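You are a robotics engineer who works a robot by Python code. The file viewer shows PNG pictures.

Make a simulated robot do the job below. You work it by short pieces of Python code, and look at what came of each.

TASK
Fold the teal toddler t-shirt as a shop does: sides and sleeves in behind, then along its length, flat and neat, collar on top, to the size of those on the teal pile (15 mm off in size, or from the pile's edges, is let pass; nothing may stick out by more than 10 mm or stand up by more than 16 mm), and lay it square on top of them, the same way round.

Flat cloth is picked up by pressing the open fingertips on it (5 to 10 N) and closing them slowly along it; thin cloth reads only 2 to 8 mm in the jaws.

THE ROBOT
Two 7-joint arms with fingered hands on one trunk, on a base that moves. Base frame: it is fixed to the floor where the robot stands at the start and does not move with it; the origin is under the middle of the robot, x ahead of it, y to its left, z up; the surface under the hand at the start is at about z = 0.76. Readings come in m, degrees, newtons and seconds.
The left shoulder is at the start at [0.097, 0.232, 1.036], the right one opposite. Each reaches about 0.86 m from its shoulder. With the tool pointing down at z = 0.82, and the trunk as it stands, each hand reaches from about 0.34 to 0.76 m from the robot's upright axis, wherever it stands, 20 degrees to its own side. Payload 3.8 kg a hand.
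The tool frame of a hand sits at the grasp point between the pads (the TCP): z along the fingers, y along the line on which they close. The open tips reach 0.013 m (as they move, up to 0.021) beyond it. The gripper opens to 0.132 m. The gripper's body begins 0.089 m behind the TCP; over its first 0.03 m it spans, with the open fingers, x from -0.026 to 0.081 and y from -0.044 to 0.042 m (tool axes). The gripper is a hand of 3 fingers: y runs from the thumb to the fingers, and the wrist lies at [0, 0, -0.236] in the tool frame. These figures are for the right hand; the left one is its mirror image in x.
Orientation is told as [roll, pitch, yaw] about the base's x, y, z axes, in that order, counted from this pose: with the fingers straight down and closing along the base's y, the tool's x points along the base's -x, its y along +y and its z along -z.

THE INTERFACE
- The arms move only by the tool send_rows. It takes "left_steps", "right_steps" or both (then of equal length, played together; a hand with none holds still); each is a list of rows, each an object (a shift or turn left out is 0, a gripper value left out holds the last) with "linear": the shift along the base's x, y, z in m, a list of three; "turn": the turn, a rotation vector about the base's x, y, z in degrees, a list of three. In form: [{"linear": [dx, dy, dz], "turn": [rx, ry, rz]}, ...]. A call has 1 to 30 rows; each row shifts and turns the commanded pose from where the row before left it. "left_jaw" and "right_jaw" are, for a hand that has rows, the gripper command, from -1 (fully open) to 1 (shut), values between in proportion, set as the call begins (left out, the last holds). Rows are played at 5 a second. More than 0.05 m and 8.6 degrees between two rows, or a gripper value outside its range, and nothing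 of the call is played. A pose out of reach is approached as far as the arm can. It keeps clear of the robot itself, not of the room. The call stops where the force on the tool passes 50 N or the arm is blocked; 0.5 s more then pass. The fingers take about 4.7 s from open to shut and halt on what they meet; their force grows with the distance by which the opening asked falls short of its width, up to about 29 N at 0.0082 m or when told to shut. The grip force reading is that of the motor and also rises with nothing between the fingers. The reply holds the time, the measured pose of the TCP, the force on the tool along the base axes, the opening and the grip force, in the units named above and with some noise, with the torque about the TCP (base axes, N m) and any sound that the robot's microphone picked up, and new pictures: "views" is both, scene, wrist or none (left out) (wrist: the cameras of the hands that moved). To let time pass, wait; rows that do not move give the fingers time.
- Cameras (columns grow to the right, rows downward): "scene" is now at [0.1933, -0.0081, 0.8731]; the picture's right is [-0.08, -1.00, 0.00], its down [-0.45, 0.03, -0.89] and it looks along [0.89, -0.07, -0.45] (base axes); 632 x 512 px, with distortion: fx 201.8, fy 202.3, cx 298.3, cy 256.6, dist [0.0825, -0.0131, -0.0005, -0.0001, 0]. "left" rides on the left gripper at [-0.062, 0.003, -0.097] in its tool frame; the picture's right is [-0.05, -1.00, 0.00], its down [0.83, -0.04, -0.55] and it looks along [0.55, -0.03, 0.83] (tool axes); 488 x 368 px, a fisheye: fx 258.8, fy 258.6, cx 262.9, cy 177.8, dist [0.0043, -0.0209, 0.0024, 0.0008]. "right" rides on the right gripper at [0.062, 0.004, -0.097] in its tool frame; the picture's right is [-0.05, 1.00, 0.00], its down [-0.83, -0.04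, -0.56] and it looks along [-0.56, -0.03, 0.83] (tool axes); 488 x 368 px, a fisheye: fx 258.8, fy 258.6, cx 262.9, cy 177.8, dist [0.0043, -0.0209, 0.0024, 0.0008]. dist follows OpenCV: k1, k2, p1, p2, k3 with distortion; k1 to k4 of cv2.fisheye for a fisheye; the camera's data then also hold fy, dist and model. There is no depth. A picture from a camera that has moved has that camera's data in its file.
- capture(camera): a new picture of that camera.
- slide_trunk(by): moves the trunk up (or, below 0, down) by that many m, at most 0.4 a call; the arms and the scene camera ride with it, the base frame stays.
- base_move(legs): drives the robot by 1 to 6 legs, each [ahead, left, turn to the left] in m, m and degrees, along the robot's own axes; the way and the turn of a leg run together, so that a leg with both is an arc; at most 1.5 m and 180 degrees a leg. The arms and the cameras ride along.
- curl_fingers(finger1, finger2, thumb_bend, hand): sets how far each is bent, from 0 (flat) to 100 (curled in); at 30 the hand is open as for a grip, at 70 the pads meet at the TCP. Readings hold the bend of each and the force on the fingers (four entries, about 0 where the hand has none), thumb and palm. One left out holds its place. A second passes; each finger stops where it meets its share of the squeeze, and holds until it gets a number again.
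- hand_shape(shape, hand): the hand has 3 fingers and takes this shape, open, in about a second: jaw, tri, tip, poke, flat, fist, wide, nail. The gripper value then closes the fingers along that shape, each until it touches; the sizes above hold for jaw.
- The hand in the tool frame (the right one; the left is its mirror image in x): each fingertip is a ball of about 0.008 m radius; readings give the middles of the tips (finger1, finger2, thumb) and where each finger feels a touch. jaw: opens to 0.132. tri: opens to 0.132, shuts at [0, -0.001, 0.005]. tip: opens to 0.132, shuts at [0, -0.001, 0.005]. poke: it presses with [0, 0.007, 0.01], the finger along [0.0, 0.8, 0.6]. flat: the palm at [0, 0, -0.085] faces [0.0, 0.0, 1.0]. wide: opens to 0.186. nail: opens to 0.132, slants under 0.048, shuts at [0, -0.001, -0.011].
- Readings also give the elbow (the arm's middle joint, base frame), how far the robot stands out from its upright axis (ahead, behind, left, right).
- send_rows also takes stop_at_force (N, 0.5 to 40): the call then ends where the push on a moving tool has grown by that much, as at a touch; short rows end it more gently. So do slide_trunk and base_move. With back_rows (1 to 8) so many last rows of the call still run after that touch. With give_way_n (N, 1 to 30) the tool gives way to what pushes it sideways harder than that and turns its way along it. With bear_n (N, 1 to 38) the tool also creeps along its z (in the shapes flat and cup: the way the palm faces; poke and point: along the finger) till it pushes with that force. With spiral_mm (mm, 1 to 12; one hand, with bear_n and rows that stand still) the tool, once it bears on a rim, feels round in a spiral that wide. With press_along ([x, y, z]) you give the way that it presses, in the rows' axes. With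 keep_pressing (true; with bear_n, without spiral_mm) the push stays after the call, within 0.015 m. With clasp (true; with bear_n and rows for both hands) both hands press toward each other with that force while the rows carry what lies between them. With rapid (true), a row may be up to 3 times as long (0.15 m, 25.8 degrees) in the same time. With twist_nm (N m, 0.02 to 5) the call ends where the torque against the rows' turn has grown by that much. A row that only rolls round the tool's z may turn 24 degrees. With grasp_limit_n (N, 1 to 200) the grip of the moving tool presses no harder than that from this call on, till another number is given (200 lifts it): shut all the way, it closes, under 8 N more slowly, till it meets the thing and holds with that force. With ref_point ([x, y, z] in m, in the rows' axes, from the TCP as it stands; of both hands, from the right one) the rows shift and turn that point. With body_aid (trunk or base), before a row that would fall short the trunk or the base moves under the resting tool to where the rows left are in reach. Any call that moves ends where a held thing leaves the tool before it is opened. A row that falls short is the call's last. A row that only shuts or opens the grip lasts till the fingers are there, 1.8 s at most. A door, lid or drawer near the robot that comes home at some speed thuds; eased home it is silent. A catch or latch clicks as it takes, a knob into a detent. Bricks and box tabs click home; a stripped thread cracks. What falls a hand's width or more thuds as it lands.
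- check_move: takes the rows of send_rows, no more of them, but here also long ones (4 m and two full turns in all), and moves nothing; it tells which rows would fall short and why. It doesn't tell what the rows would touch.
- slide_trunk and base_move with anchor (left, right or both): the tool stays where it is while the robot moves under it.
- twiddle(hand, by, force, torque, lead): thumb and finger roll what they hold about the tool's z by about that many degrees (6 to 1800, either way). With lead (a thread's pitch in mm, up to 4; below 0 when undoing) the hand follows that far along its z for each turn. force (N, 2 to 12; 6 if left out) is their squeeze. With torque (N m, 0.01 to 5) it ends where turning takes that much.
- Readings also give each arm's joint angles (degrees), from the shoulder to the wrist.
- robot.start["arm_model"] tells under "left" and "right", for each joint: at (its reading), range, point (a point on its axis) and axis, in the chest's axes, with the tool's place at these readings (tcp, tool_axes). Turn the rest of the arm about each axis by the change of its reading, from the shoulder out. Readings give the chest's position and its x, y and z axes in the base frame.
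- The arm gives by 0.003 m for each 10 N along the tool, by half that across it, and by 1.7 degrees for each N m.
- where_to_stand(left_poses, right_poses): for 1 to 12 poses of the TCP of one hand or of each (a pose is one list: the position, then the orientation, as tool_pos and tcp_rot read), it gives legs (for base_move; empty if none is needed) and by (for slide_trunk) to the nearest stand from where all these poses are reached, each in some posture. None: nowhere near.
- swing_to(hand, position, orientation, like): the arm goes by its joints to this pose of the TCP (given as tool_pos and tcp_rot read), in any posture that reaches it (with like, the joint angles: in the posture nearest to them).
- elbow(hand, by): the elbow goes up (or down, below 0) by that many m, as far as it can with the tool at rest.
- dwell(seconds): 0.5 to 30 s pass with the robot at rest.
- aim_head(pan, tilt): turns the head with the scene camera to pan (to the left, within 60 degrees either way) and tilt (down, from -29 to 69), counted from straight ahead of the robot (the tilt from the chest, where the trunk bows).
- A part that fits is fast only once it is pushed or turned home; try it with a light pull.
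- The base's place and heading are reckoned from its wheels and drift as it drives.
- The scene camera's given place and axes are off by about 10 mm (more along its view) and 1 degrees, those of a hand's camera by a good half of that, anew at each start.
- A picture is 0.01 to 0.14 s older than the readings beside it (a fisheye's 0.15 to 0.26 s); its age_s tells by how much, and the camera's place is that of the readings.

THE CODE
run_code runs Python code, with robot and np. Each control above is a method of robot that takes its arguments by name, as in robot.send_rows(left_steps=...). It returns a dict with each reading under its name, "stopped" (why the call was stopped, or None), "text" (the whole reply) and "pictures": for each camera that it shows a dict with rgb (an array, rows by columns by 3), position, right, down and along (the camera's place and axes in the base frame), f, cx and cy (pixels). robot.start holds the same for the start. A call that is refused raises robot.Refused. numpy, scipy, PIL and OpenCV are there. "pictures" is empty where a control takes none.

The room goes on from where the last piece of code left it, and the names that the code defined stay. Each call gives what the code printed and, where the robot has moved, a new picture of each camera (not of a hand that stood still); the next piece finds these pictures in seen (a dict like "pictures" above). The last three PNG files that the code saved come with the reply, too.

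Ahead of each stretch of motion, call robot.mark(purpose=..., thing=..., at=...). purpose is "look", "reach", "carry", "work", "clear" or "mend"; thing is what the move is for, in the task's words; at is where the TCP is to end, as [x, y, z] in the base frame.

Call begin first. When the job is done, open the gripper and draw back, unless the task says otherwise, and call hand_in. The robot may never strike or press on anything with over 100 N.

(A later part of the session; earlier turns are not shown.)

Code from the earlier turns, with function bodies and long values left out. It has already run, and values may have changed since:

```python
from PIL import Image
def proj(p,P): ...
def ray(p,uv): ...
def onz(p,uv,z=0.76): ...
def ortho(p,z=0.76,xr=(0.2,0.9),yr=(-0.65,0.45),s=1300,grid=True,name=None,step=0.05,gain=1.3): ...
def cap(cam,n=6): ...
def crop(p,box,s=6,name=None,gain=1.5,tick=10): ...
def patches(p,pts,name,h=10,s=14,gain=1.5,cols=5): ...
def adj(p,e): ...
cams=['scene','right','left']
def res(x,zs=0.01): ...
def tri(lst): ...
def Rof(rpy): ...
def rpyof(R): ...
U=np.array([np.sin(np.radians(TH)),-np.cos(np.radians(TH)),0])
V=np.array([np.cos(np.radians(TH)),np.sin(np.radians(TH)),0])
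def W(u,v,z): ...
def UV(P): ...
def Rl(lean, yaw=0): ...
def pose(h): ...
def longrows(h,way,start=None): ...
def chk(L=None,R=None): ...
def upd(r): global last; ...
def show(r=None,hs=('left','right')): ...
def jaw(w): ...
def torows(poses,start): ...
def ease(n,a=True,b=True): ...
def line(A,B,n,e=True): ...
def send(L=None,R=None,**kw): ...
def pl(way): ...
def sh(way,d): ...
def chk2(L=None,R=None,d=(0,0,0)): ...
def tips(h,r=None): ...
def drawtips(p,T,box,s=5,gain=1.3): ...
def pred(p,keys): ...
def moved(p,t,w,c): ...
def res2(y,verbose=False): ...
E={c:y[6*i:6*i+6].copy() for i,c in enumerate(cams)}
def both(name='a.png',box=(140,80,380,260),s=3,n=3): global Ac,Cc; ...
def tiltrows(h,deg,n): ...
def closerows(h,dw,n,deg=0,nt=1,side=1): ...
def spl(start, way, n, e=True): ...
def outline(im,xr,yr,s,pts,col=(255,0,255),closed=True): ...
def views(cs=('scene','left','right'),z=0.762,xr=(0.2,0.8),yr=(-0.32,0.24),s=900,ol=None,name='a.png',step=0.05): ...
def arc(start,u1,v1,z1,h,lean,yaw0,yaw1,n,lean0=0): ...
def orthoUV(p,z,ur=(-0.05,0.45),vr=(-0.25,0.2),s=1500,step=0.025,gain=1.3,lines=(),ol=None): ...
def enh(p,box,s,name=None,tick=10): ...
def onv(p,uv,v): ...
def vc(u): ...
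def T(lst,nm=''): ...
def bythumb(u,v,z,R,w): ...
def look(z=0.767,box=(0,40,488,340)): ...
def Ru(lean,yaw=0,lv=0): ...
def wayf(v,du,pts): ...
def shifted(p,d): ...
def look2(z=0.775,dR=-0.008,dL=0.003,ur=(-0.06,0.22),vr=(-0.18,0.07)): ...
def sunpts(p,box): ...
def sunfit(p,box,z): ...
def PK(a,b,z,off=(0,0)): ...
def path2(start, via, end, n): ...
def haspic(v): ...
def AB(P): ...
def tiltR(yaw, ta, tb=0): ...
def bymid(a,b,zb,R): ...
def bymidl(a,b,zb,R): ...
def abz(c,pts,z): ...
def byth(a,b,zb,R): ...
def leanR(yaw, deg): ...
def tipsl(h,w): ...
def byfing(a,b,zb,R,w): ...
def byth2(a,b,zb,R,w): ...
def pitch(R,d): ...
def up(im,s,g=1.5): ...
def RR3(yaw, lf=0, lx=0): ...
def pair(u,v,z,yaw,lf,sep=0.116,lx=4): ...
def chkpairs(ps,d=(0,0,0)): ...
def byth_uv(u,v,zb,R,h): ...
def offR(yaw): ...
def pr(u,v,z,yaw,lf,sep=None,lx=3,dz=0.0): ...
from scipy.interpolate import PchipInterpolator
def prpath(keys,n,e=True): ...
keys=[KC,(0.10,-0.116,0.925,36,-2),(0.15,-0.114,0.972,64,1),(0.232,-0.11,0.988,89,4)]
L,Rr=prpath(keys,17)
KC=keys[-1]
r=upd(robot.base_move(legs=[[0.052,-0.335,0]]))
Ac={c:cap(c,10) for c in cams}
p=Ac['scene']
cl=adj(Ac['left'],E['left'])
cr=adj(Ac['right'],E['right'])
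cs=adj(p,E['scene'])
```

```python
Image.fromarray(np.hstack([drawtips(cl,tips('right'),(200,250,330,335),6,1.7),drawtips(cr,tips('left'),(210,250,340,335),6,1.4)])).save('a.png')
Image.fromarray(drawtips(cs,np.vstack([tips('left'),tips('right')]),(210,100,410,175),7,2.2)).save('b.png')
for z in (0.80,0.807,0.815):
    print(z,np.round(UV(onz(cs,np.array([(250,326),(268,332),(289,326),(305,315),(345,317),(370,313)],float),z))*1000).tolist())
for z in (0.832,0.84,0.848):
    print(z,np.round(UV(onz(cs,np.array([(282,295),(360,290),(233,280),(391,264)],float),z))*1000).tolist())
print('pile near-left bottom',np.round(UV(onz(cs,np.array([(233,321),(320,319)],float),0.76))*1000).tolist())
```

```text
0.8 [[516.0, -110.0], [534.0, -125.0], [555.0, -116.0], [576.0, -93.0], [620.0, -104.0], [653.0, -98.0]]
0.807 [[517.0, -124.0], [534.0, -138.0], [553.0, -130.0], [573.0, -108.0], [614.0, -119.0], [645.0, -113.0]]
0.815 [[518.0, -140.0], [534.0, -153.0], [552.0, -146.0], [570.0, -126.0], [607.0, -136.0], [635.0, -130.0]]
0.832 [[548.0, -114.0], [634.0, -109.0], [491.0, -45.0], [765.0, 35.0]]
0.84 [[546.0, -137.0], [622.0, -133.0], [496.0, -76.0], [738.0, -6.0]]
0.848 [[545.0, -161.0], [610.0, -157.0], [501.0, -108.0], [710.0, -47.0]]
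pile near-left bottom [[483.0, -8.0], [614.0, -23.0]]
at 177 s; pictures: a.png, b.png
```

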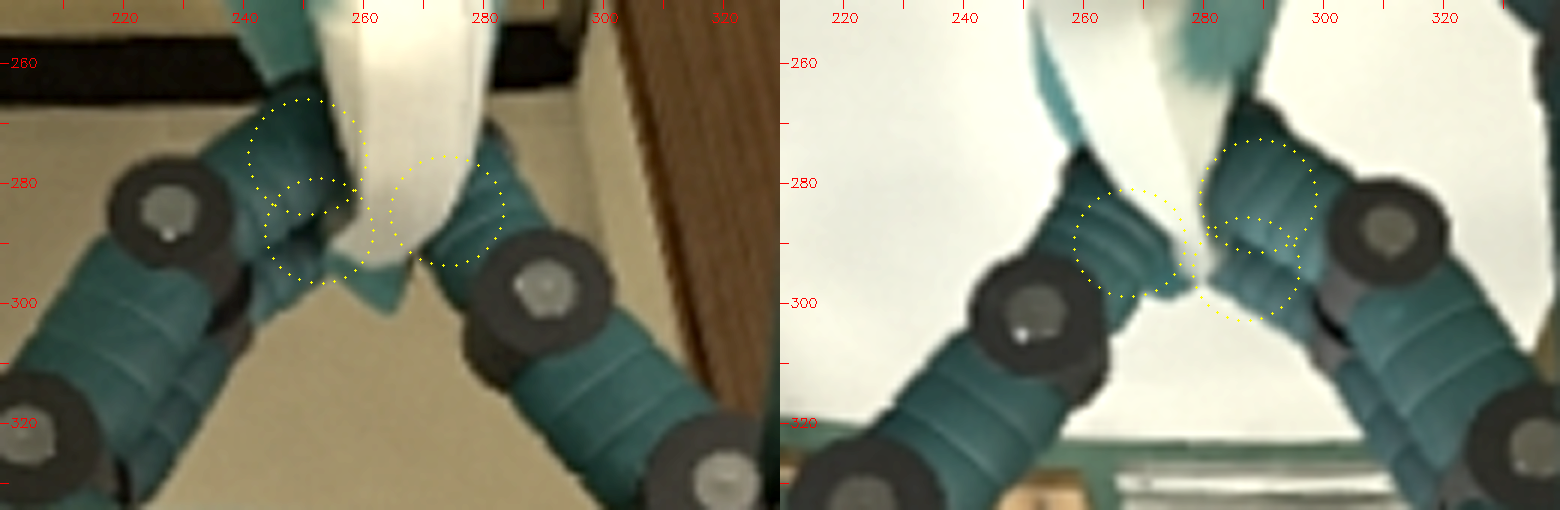

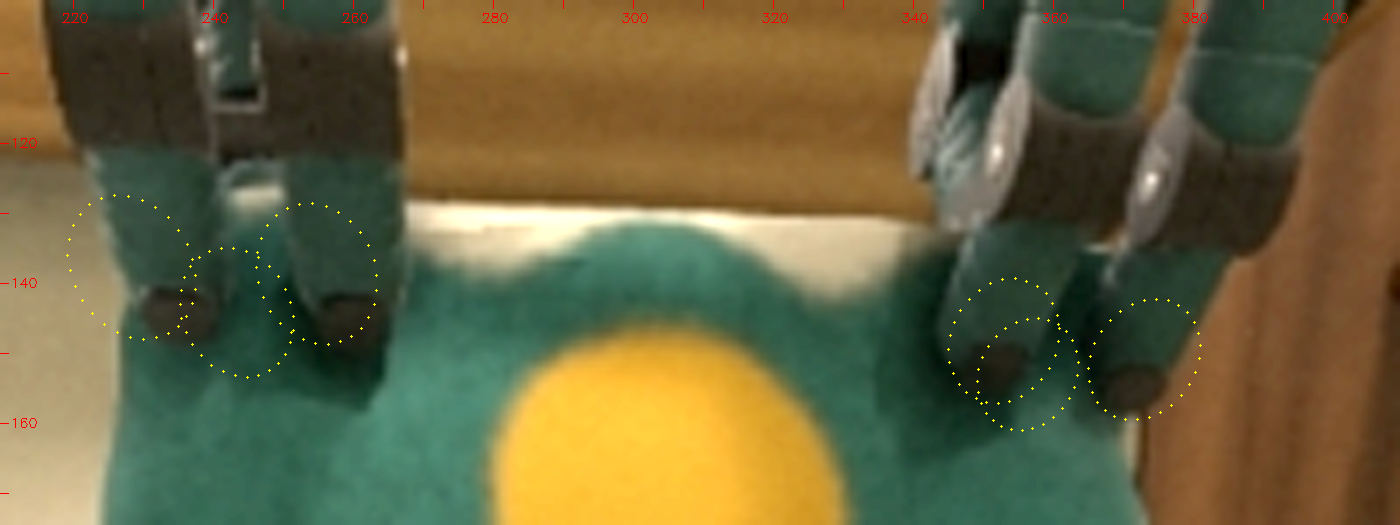

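```python
def pr2(u,v,z,yaw,lf,ov=0.001,dz=0.0,sep=0.115,lx=3):
    l,r_=pair(u,v,z,yaw,lf,sep,lx)
    return (l[0]+[0,0,dz/2],l[1]),(r_[0]+0.011*U+ov*V-[0,0,dz/2],r_[1])
def prpath2(keys,n,e=True):
    K=np.array(keys,float)
    s=np.r_[0,np.cumsum(np.sqrt((np.diff(K[:,:3],axis=0)**2).sum(1)+(np.diff(K[:,4])*0.001)**2))]; s/=s[-1]
    f=PchipInterpolator(s,K); t=np.clip(ease(n),0,1) if e else np.arange(1,n+1)/n
    Q=[pr2(*f(a)) for a in t]; return [q[0] for q in Q],[q[1] for q in Q]
k0=(0.5705,-0.0893,0.9877,89,4,0.007,0.0)
a,b=pr2(*k0); print(a[0]-pose('left')[0],b[0]-pose('right')[0])
keys=[k0,(0.560,-0.058,0.964,90,15,0.003,0.003),(0.556,-0.022,0.956,90,24,0.001,0.004),(0.556,0.025,0.937,90,30,0.001,0.004)]
L,Rr=prpath2(keys,14)
print([np.round([UV(q[0]-0.236*q[1][:,2])[1],(q[0]-0.236*q[1][:,2])[2]],3).tolist() for q in L[::2]])
chk2(L[1::3]+[L[-1]],Rr[1::3]+[Rr[-1]])
robot.mark(purpose='carry',thing='folded teal toddler t-shirt (lay it on the teal pile)',at=[float(a) for a in W(0.5575,0.141,0.8125)])
r=send(L,Rr); show(r); KC=keys[-1]
Ac={c:cap(c,5) for c in cams}; p=Ac['scene']
Image.fromarray(np.hstack([crop(Ac['left'],(40,0,420,310),2.1,gain=1.8,tick=20),crop(Ac['right'],(80,0,460,310),2.1,gain=1.4,tick=20)])).save('b.png')
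Image.fromarray(crop(p,(190,170,390,350),6,gain=2.2,tick=10)).save('c.png')
```

```text
[ 4.06480171e-05 -1.98023185e-04  0.00000000e+00] [5.80528545e-05 6.79131413e-04 0.00000000e+00]
[[-0.107, 1.219], [-0.114, 1.207], [-0.119, 1.193], [-0.121, 1.181], [-0.115, 1.168], [-0.106, 1.156], [-0.097, 1.146]]
   every row is in reach
t 180.3 stopped None
left [0.5598, -0.3356, 0.9389] uv [0.4995 0.0251] [-29.9, 3.1, 94.7] F [-0.9, 0.3, -0.6] w 0.0 g 13.4 
   ff [0.0, 0.0, 0.0, 0.0, 0.0, 0.1] tips [[-0.012, 0.0048, 0.005], [0.0127, 0.0058, 0.0046], [-0.0004, -0.0122, 0.0052]] 
   q [140.5, 57.0, -86.4, 115.3, -97.6, 82.2, 96.0] elb [0.3959, -0.0402, 1.167]
right [0.5718, -0.4613, 0.9349] uv [0.6257 0.0265] [-30.0, -3.0, 94.9] F [-0.3, 0.6, -0.4] w 0.0 g 13.0 
   ff [0.1, 0.0, 0.1, 0.1, 0.0, 0.1] tips [[0.0125, 0.0033, 0.0058], [-0.0121, 0.0064, 0.0045], [0.0001, -0.0149, 0.0051]] 
   q [119.9, 60.2, -62.9, 116.6, 75.2, -90.7, -101.4] elb [0.4019, -0.7711, 1.084]
at 180 s; pictures: scene, right, left, b.png, c.png
```

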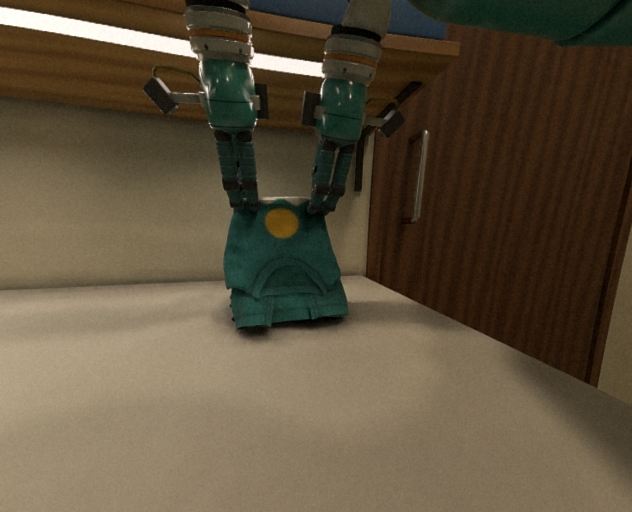

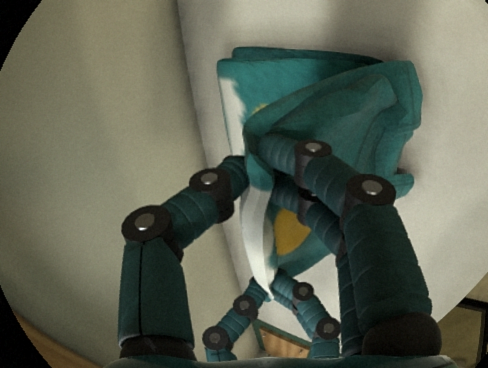

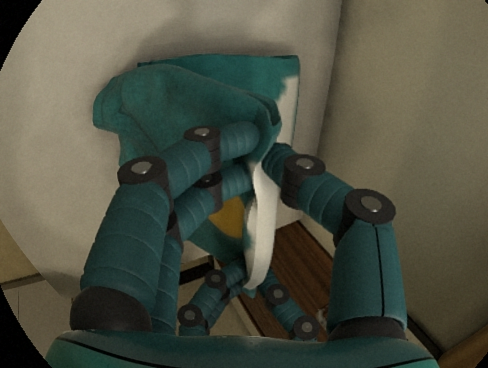

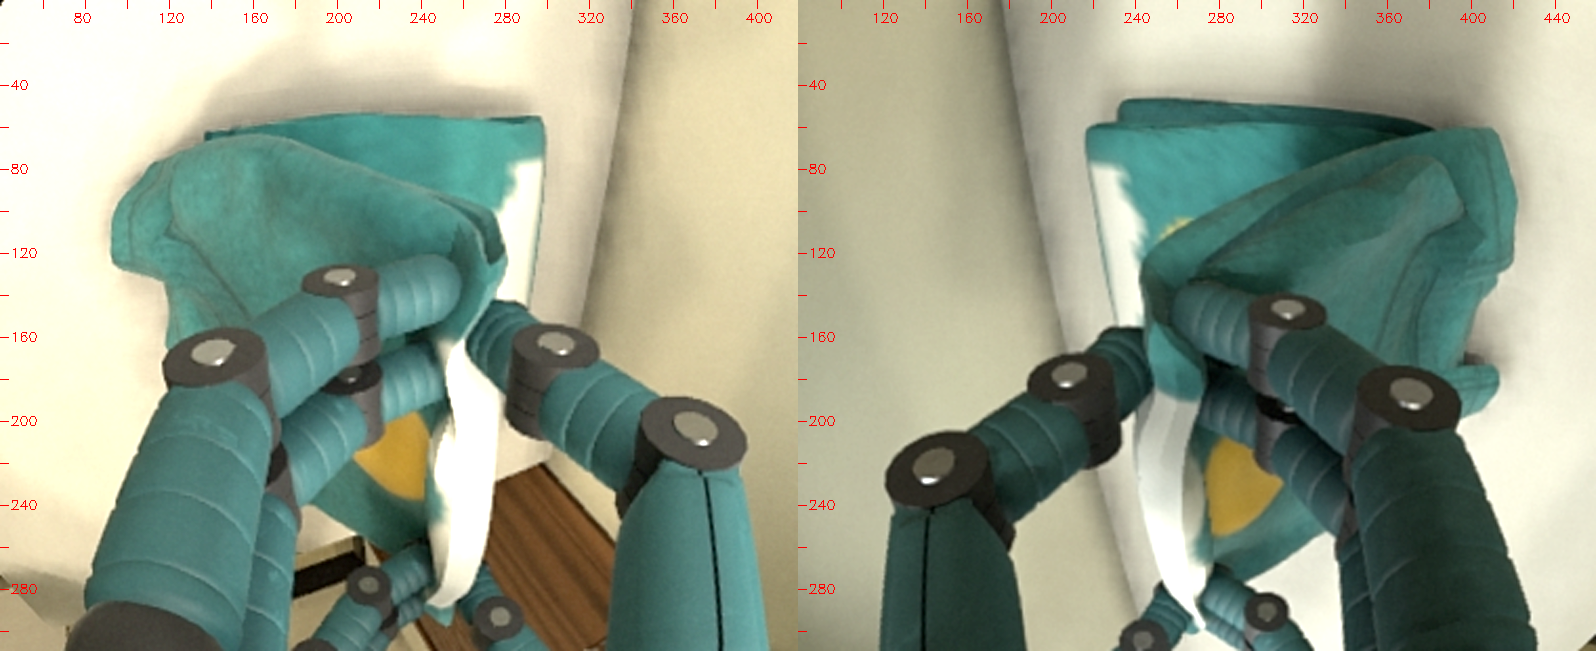

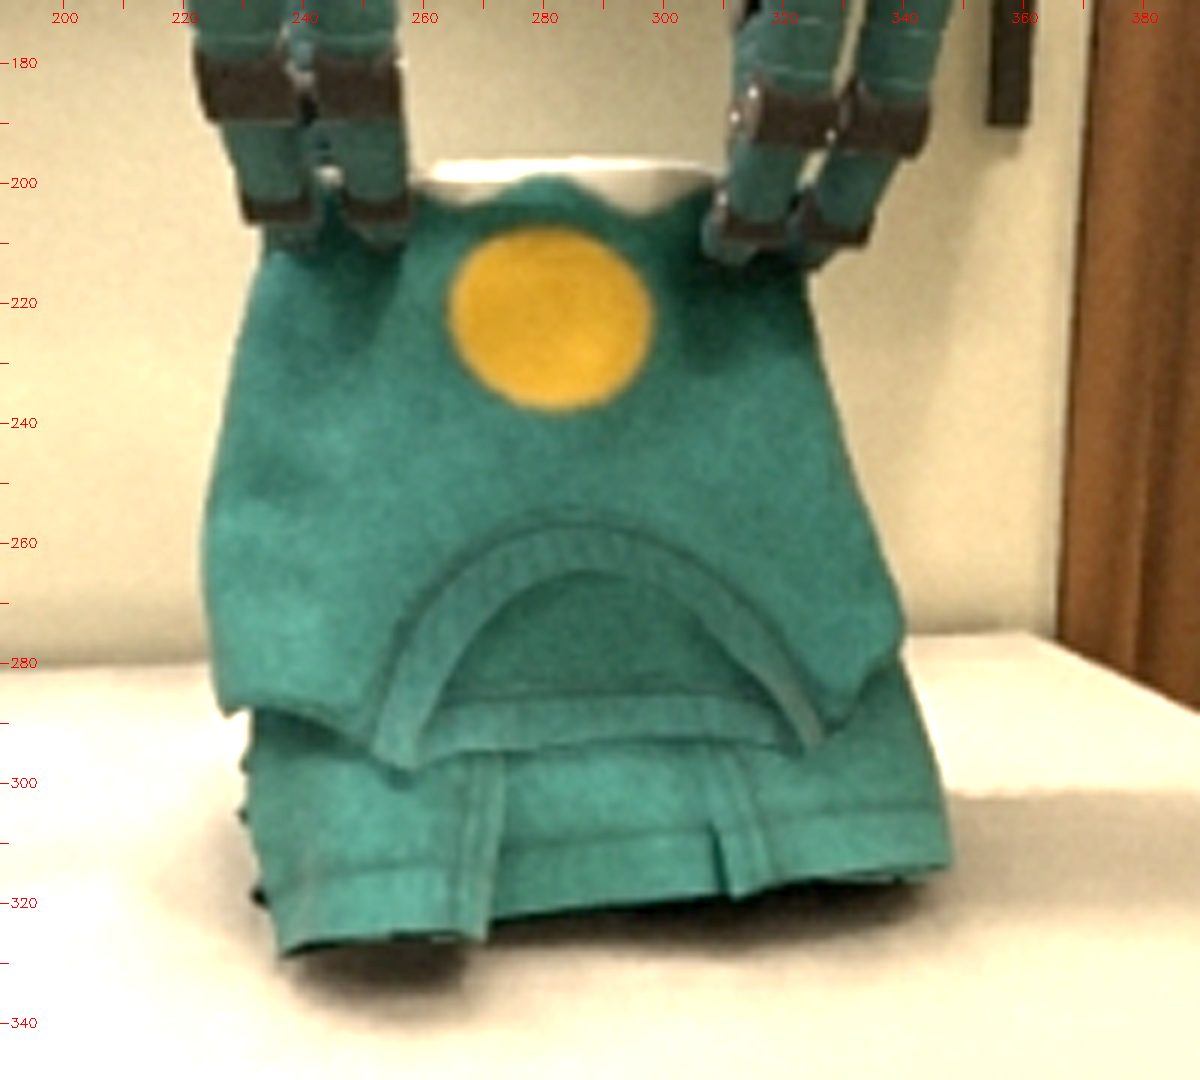

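```python
cs=adj(p,E['scene']); cl=adj(Ac['left'],E['left']); cr=adj(Ac['right'],E['right'])
for z in (0.772,0.78):
    print(z,np.round(UV(onz(cs,np.array([(236,328),(290,321),(348,313)],float),z))*1000).tolist(),np.round(UV(onz(cl,np.array([(112,78),(93,105)],float),z))*1000).tolist(),np.round(UV(onz(cr,np.array([(411,61),(421,95)],float),z))*1000).tolist())
keys=[KC,(0.555,0.008,0.975,90,30,0.001,0.005),(0.553,-0.018,0.998,90,27,0.001,0.006)]
L,Rr=prpath2(keys,9)
chk2(L[1::3]+[L[-1]],Rr[1::3]+[Rr[-1]])
r=send(L+[L[-1]]*2,Rr+[Rr[-1]]*2); show(r); KC=keys[-1]
Ac={c:cap(c,6) for c in cams}; p=Ac['scene']
Image.fromarray(np.hstack([crop(Ac['left'],(40,0,420,310),2.1,gain=1.8,tick=20),crop(Ac['right'],(80,0,460,310),2.1,gain=1.4,tick=20)])).save('b.png')
Image.fromarray(crop(p,(190,130,390,340),5.5,gain=2.2,tick=10)).save('c.png')
```

```text
0.772 [[494.0, -55.0], [564.0, -48.0], [654.0, -34.0]] [[485.0, -38.0], [507.0, -62.0]] [[662.0, -36.0], [631.0, -50.0]]
0.78 [[497.0, -71.0], [562.0, -64.0], [646.0, -51.0]] [[483.0, -38.0], [505.0, -61.0]] [[663.0, -36.0], [634.0, -49.0]]
   every row is in reach
t 182.8 stopped None
left [0.5165, -0.3357, 1.0007] uv [ 0.4959 -0.0181] [-27.3, 2.8, 94.7] F [-0.5, 0.3, -0.4] w 0.0 g 13.3 
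   ff [0.1, 0.0, 0.0, 0.0, 0.1, 0.0] tips [[-0.012, 0.0048, 0.005], [0.0127, 0.0058, 0.0046], [-0.0004, -0.0122, 0.0052]] 
   q [146.9, 58.6, -80.6, 115.8, -86.1, 89.0, 94.9] elb [0.378, -0.0368, 1.197]
right [0.5278, -0.4601, 0.9955] uv [ 0.6208 -0.0172] [-27.1, -3.0, 94.8] F [0.1, 0.5, -0.8] w 0.0 g 12.9 
   ff [0.0, 0.0, 0.0, 0.0, 0.0, 0.1] tips [[0.0125, 0.0033, 0.0058], [-0.0116, 0.0049, 0.0051], [0.0001, -0.0149, 0.0051]] 
   q [127.7, 60.9, -58.9, 117.4, 87.2, -97.6, -99.1] elb [0.3951, -0.7662, 1.122]
at 184 s; pictures: scene, right, left, b.png, c.png
```

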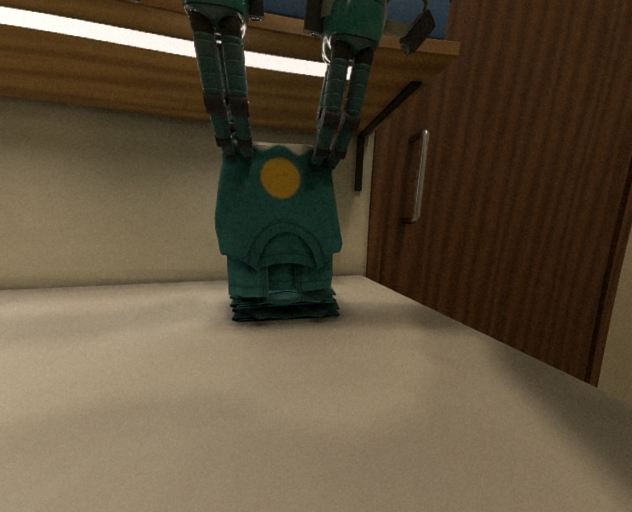

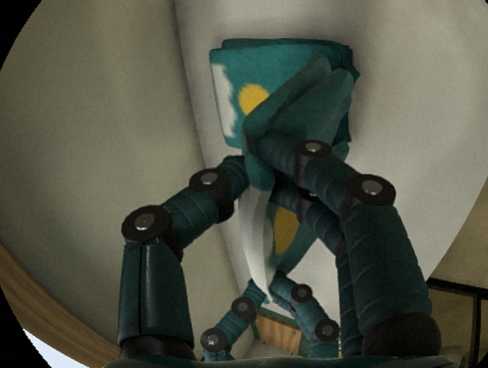

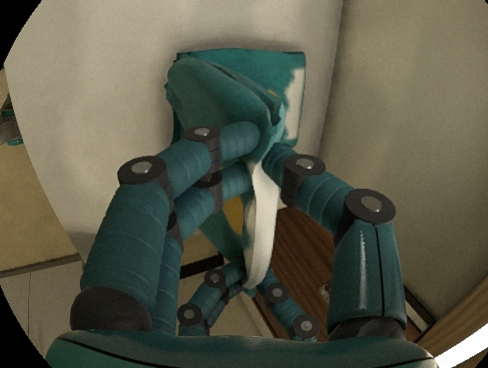

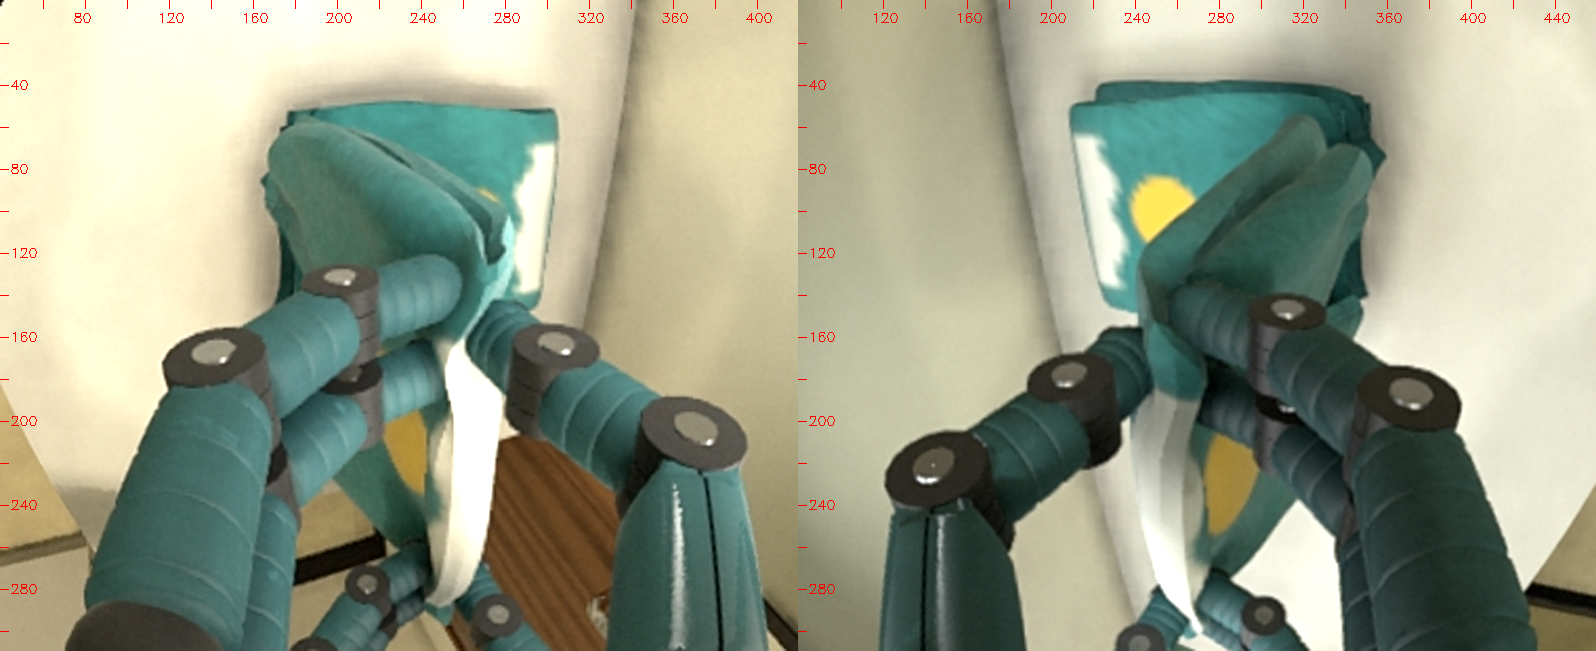

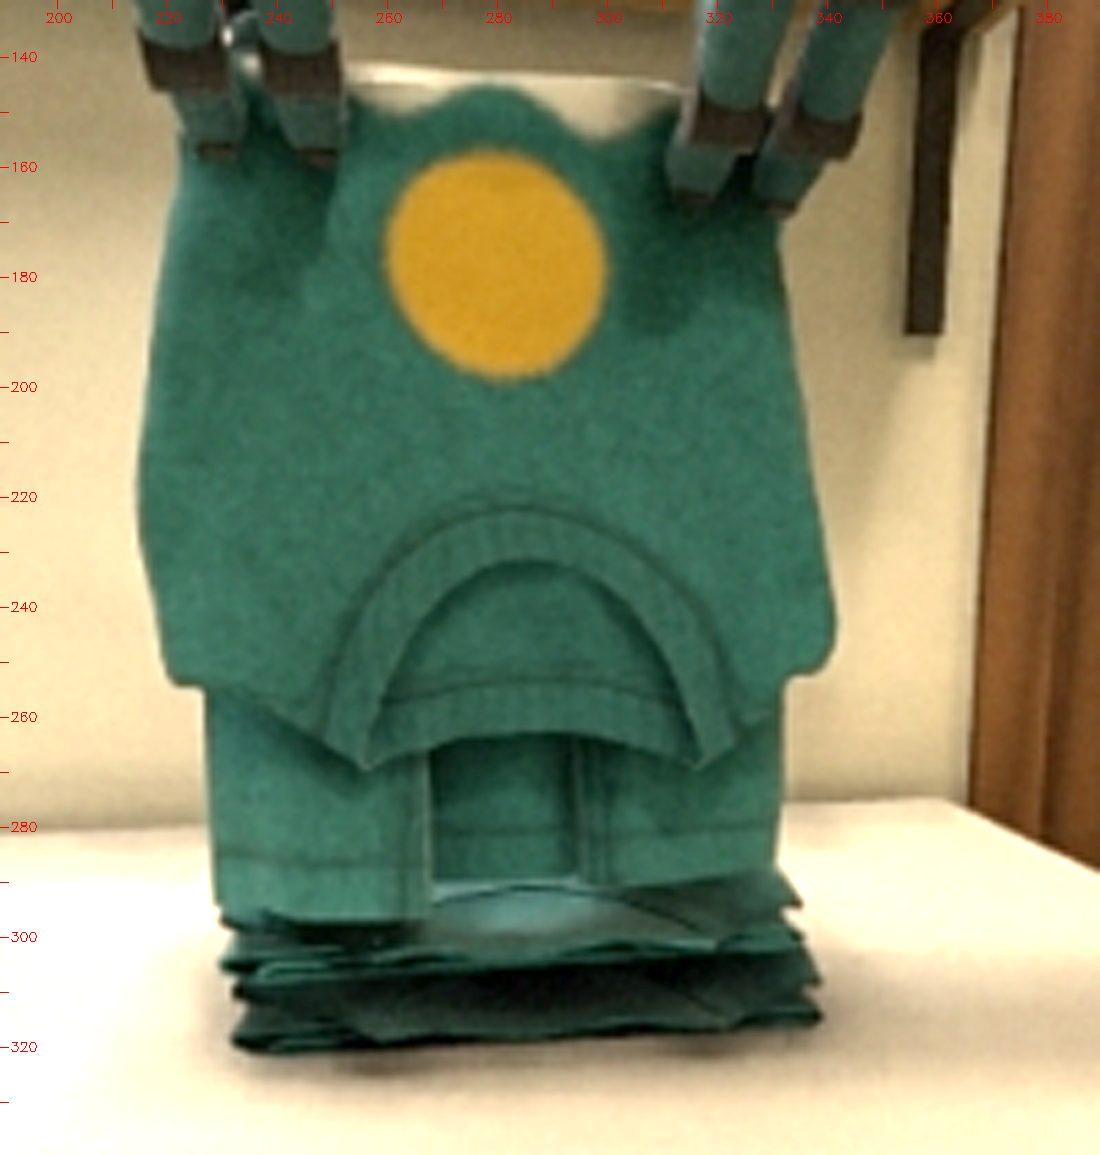

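```python
cs=adj(p,E['scene']); cl=adj(Ac['left'],E['left']); cr=adj(Ac['right'],E['right'])
def uvz(c,pts,z): return np.round(UV(onz(c,np.array(pts,float),z))*1000).tolist()
print('pile check: L',uvz(cl,[(303,53),(177,54)],0.787),'R',uvz(cr,[(209,50),(350,52)],0.787))
print('pile scene corners',uvz(cs,[(230,298),(335,294)],0.788),uvz(cs,[(230,305),(336,302)],0.781),uvz(cs,[(233,319),(338,315)],0.763))
for z in (0.797,0.803,0.809):
    print(z,'scene hem',uvz(cs,[(229,294),(250,297),(267,296),(280,290),(300,291),(330,287)],z),'R lobe',uvz(cr,[(320,54),(329,62)],z))
for z in (0.835,0.842,0.85):
    print(z,'scene tips',uvz(cs,[(256,270),(316,270)],z),'R',uvz(cr,[(345,70),(351,100)],z),'L',uvz(cl,[(180,60),(165,90)],z))
X,e=tri([(cs,(330,287)),(cr,(322,55))]); print(UV(X),X[2],e)
Image.fromarray(np.hstack([crop(Ac['left'],(150,35,320,150),4.5,gain=1.9,tick=10),crop(Ac['right'],(200,30,370,145),4.5,gain=1.5,tick=10)])).save('a.png')
```

```text
pile check: L [[479.0, 164.0], [474.0, -14.0]] R [[648.0, 172.0], [649.0, -22.0]]
pile scene corners [[476.0, 13.0], [647.0, 6.0]] [[478.0, 1.0], [643.0, -12.0]] [[483.0, -9.0], [644.0, -20.0]]
0.797 scene hem [[476.0, 6.0], [509.0, -14.0], [534.0, -14.0], [555.0, 13.0], [587.0, 3.0], [642.0, 17.0]] R lobe [[645.0, 10.0], [637.0, -0.0]]
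0.803 scene hem [[479.0, -13.0], [510.0, -31.0], [533.0, -31.0], [554.0, -6.0], [583.0, -16.0], [636.0, -2.0]] R lobe [[646.0, 9.0], [638.0, -1.0]]
0.809 scene hem [[483.0, -32.0], [512.0, -49.0], [533.0, -49.0], [552.0, -25.0], [580.0, -34.0], [629.0, -21.0]] R lobe [[647.0, 7.0], [639.0, -3.0]]
0.835 scene tips [[518.0, -3.0], [608.0, -16.0]] R [[638.0, -25.0], [608.0, -33.0]] L [[473.0, -20.0], [503.0, -37.0]]
0.842 scene tips [[519.0, -37.0], [600.0, -48.0]] R [[640.0, -26.0], [610.0, -34.0]] L [[472.0, -21.0], [501.0, -38.0]]
0.85 scene tips [[521.0, -75.0], [590.0, -85.0]] R [[642.0, -27.0], [613.0, -35.0]] L [[470.0, -22.0], [498.0, -39.0]]
[0.6419888  0.00881066] 0.7987 [array([1.5, 0.5]), array([-1. ,  2.1])]
at 184 s; pictures: a.png
```

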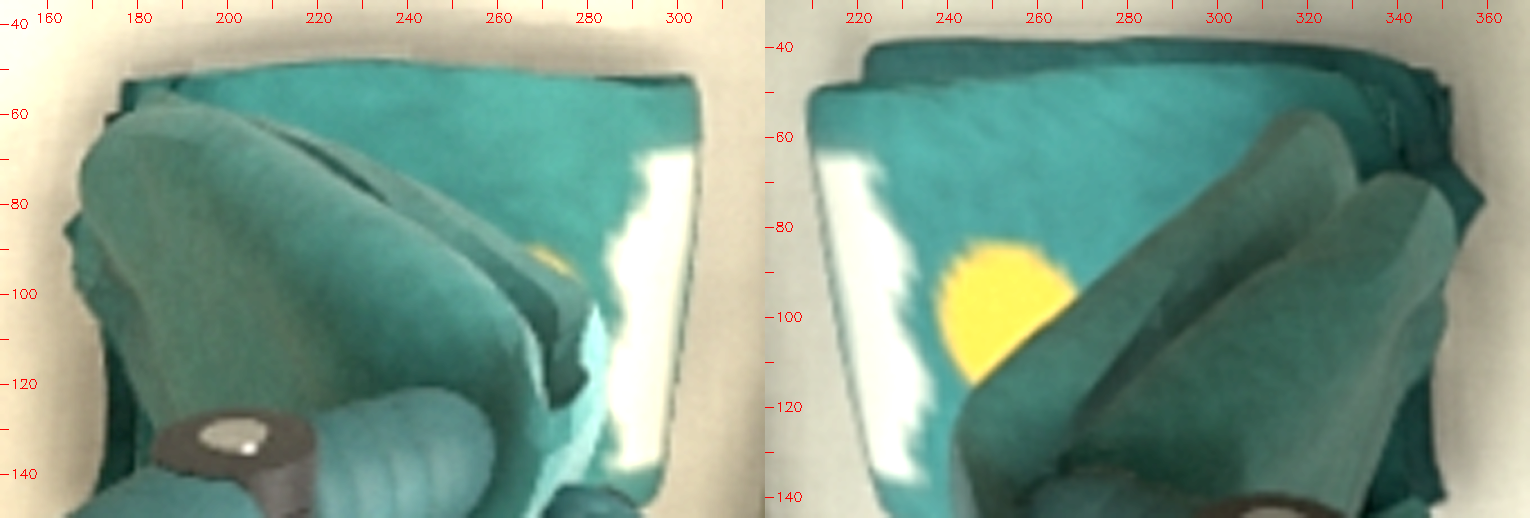

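```python
import inspect
show()
cs=adj(cap('scene'),E['scene']); cl=adj(cap('left'),E['left']); cr=adj(cap('right'),E['right'])
crop(cs,(170,60,450,400),3,'a.png',gain=1.3,tick=20)
a=crop(cl,(0,0,488,368),2,gain=1.3,tick=20); b=crop(cr,(0,0,488,368),2,gain=1.3,tick=20)
Image.fromarray(a).save('b.png'); Image.fromarray(b).save('c.png')
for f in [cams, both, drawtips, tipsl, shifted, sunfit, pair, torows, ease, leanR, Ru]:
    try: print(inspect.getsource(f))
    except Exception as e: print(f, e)
```

```text
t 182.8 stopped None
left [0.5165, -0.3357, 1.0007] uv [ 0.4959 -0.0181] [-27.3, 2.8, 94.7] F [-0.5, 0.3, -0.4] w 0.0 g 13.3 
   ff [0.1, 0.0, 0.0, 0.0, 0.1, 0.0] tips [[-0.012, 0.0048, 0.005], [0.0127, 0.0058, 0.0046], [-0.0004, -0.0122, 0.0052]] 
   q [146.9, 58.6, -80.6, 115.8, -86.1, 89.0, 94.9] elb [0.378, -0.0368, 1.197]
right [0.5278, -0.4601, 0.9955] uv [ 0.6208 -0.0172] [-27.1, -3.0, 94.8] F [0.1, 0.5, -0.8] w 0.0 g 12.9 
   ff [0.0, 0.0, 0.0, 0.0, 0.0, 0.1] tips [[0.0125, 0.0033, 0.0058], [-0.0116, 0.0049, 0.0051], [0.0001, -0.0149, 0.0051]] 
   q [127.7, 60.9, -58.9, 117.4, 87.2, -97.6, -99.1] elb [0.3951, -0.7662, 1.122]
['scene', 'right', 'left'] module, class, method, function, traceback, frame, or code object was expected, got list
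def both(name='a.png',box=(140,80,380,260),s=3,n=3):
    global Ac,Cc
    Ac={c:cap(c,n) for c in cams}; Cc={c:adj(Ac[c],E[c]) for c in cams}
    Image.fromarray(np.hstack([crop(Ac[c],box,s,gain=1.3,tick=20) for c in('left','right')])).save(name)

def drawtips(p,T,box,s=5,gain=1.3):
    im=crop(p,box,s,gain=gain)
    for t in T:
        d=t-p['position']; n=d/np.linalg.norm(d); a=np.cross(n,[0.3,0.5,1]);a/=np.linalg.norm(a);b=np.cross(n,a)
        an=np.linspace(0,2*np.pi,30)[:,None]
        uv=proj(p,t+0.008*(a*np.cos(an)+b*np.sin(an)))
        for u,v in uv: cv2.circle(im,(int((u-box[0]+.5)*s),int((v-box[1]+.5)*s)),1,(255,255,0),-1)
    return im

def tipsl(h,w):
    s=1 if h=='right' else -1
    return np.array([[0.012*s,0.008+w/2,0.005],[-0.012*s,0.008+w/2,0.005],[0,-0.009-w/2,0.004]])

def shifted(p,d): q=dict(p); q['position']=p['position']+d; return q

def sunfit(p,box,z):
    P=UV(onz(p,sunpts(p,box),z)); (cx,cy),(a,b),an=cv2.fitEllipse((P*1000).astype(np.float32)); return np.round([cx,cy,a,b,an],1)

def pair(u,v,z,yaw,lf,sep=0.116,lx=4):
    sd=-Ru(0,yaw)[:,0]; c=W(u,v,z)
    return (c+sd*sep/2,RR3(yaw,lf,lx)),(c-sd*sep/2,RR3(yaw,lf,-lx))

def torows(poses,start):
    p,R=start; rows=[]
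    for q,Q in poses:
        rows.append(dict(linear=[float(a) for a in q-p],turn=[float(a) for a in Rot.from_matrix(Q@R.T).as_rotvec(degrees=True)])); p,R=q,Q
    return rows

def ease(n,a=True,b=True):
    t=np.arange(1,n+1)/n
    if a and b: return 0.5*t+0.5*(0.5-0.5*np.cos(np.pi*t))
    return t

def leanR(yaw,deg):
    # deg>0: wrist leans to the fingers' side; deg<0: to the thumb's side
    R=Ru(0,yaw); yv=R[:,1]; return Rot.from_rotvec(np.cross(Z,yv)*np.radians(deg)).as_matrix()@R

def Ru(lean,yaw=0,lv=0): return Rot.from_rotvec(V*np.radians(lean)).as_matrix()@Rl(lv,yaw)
at 184 s; pictures: a.png, b.png, c.png
```

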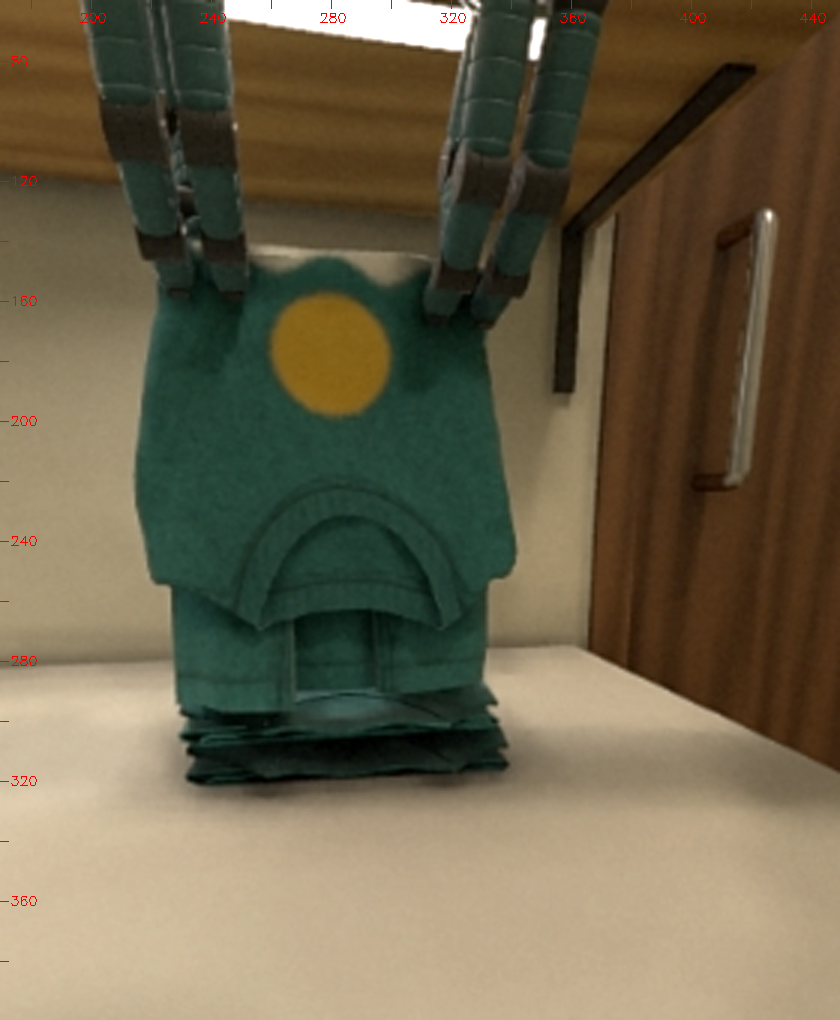

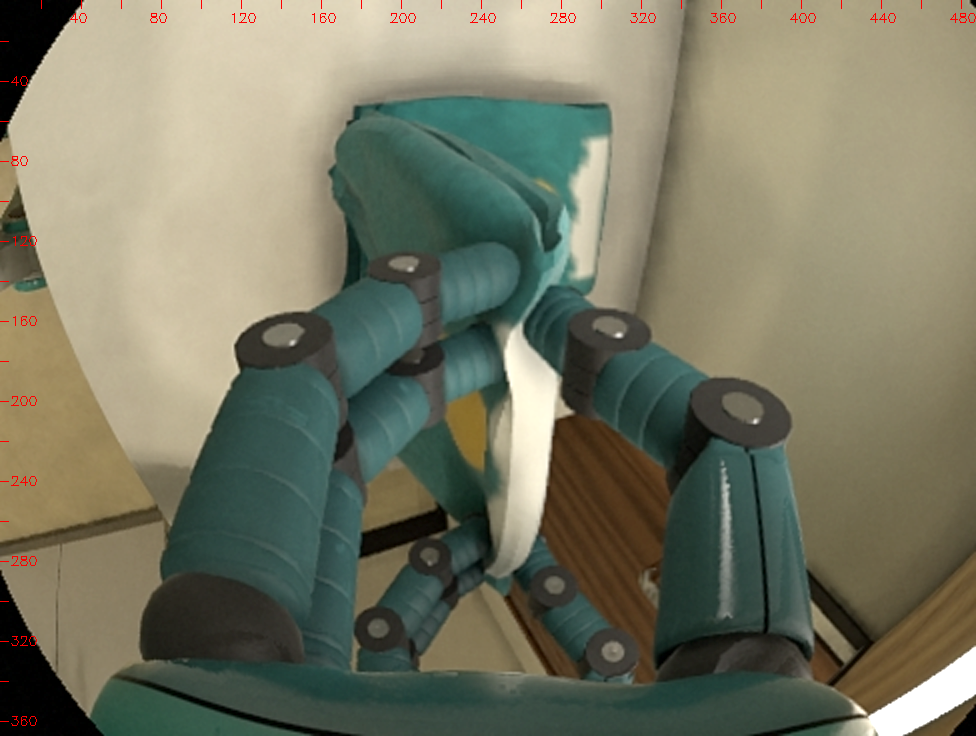

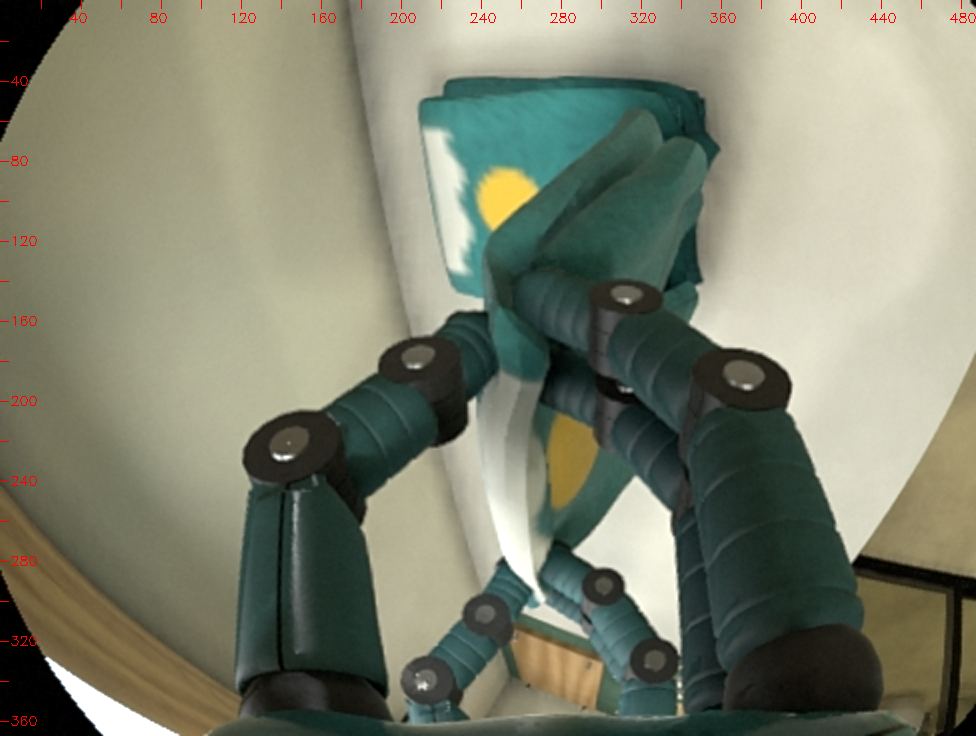

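```python
robot.mark(purpose='carry',thing='teal t-shirt',at=[float(a) for a in W(0.556,0.138,0.8125)])
K1=(0.555,-0.031,0.993,90,27,0.001,0.006)
K2=(0.555,-0.021,0.975,90,27,0.001,0.005)
L,R=prpath2([KC,K1,K2],7)
r=send(L,R); KC=K2; show()
def look3(box=(190,120,400,340),s=4,bl=(140,20,340,200),br=(180,10,380,190),n=4):
    global cs,cl,cr
    cs=adj(cap('scene',n),E['scene']); cl=adj(cap('left',n),E['left']); cr=adj(cap('right',n),E['right'])
    crop(cs,box,s,'a.png',gain=1.5,tick=10)
    crop(cl,bl,5,'b.png',gain=1.4); crop(cr,br,5,'c.png',gain=1.4)
look3()
```

```text
t 186.0 stopped None
left [0.514, -0.3375, 0.9776] uv [ 0.4975 -0.0207] [-26.7, 3.2, 95.2] F [-0.8, 0.0, -0.3] w 0.0 g 12.8 
   ff [0.0, 0.1, 0.0, 0.0, 0.0, 0.1] tips [[-0.012, 0.0048, 0.005], [0.0127, 0.0058, 0.0046], [-0.0004, -0.0122, 0.0052]] 
   q [145.6, 58.3, -82.5, 118.0, -87.8, 86.6, 97.7] elb [0.3821, -0.0379, 1.1909]
right [0.5247, -0.4633, 0.972] uv [ 0.6238 -0.0206] [-27.1, -3.0, 94.8] F [0.1, 0.5, -0.5] w 0.0 g 13.1 
   ff [0.1, 0.0, 0.2, 0.0, 0.1, 0.1] tips [[0.0125, 0.0033, 0.0058], [-0.0116, 0.0049, 0.0051], [0.0001, -0.0149, 0.0051]] 
   q [124.9, 61.7, -59.6, 120.5, 85.0, -96.1, -97.5] elb [0.395, -0.773, 1.1111]
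at 187 s; pictures: scene, right, left, a.png, b.png, c.png
```

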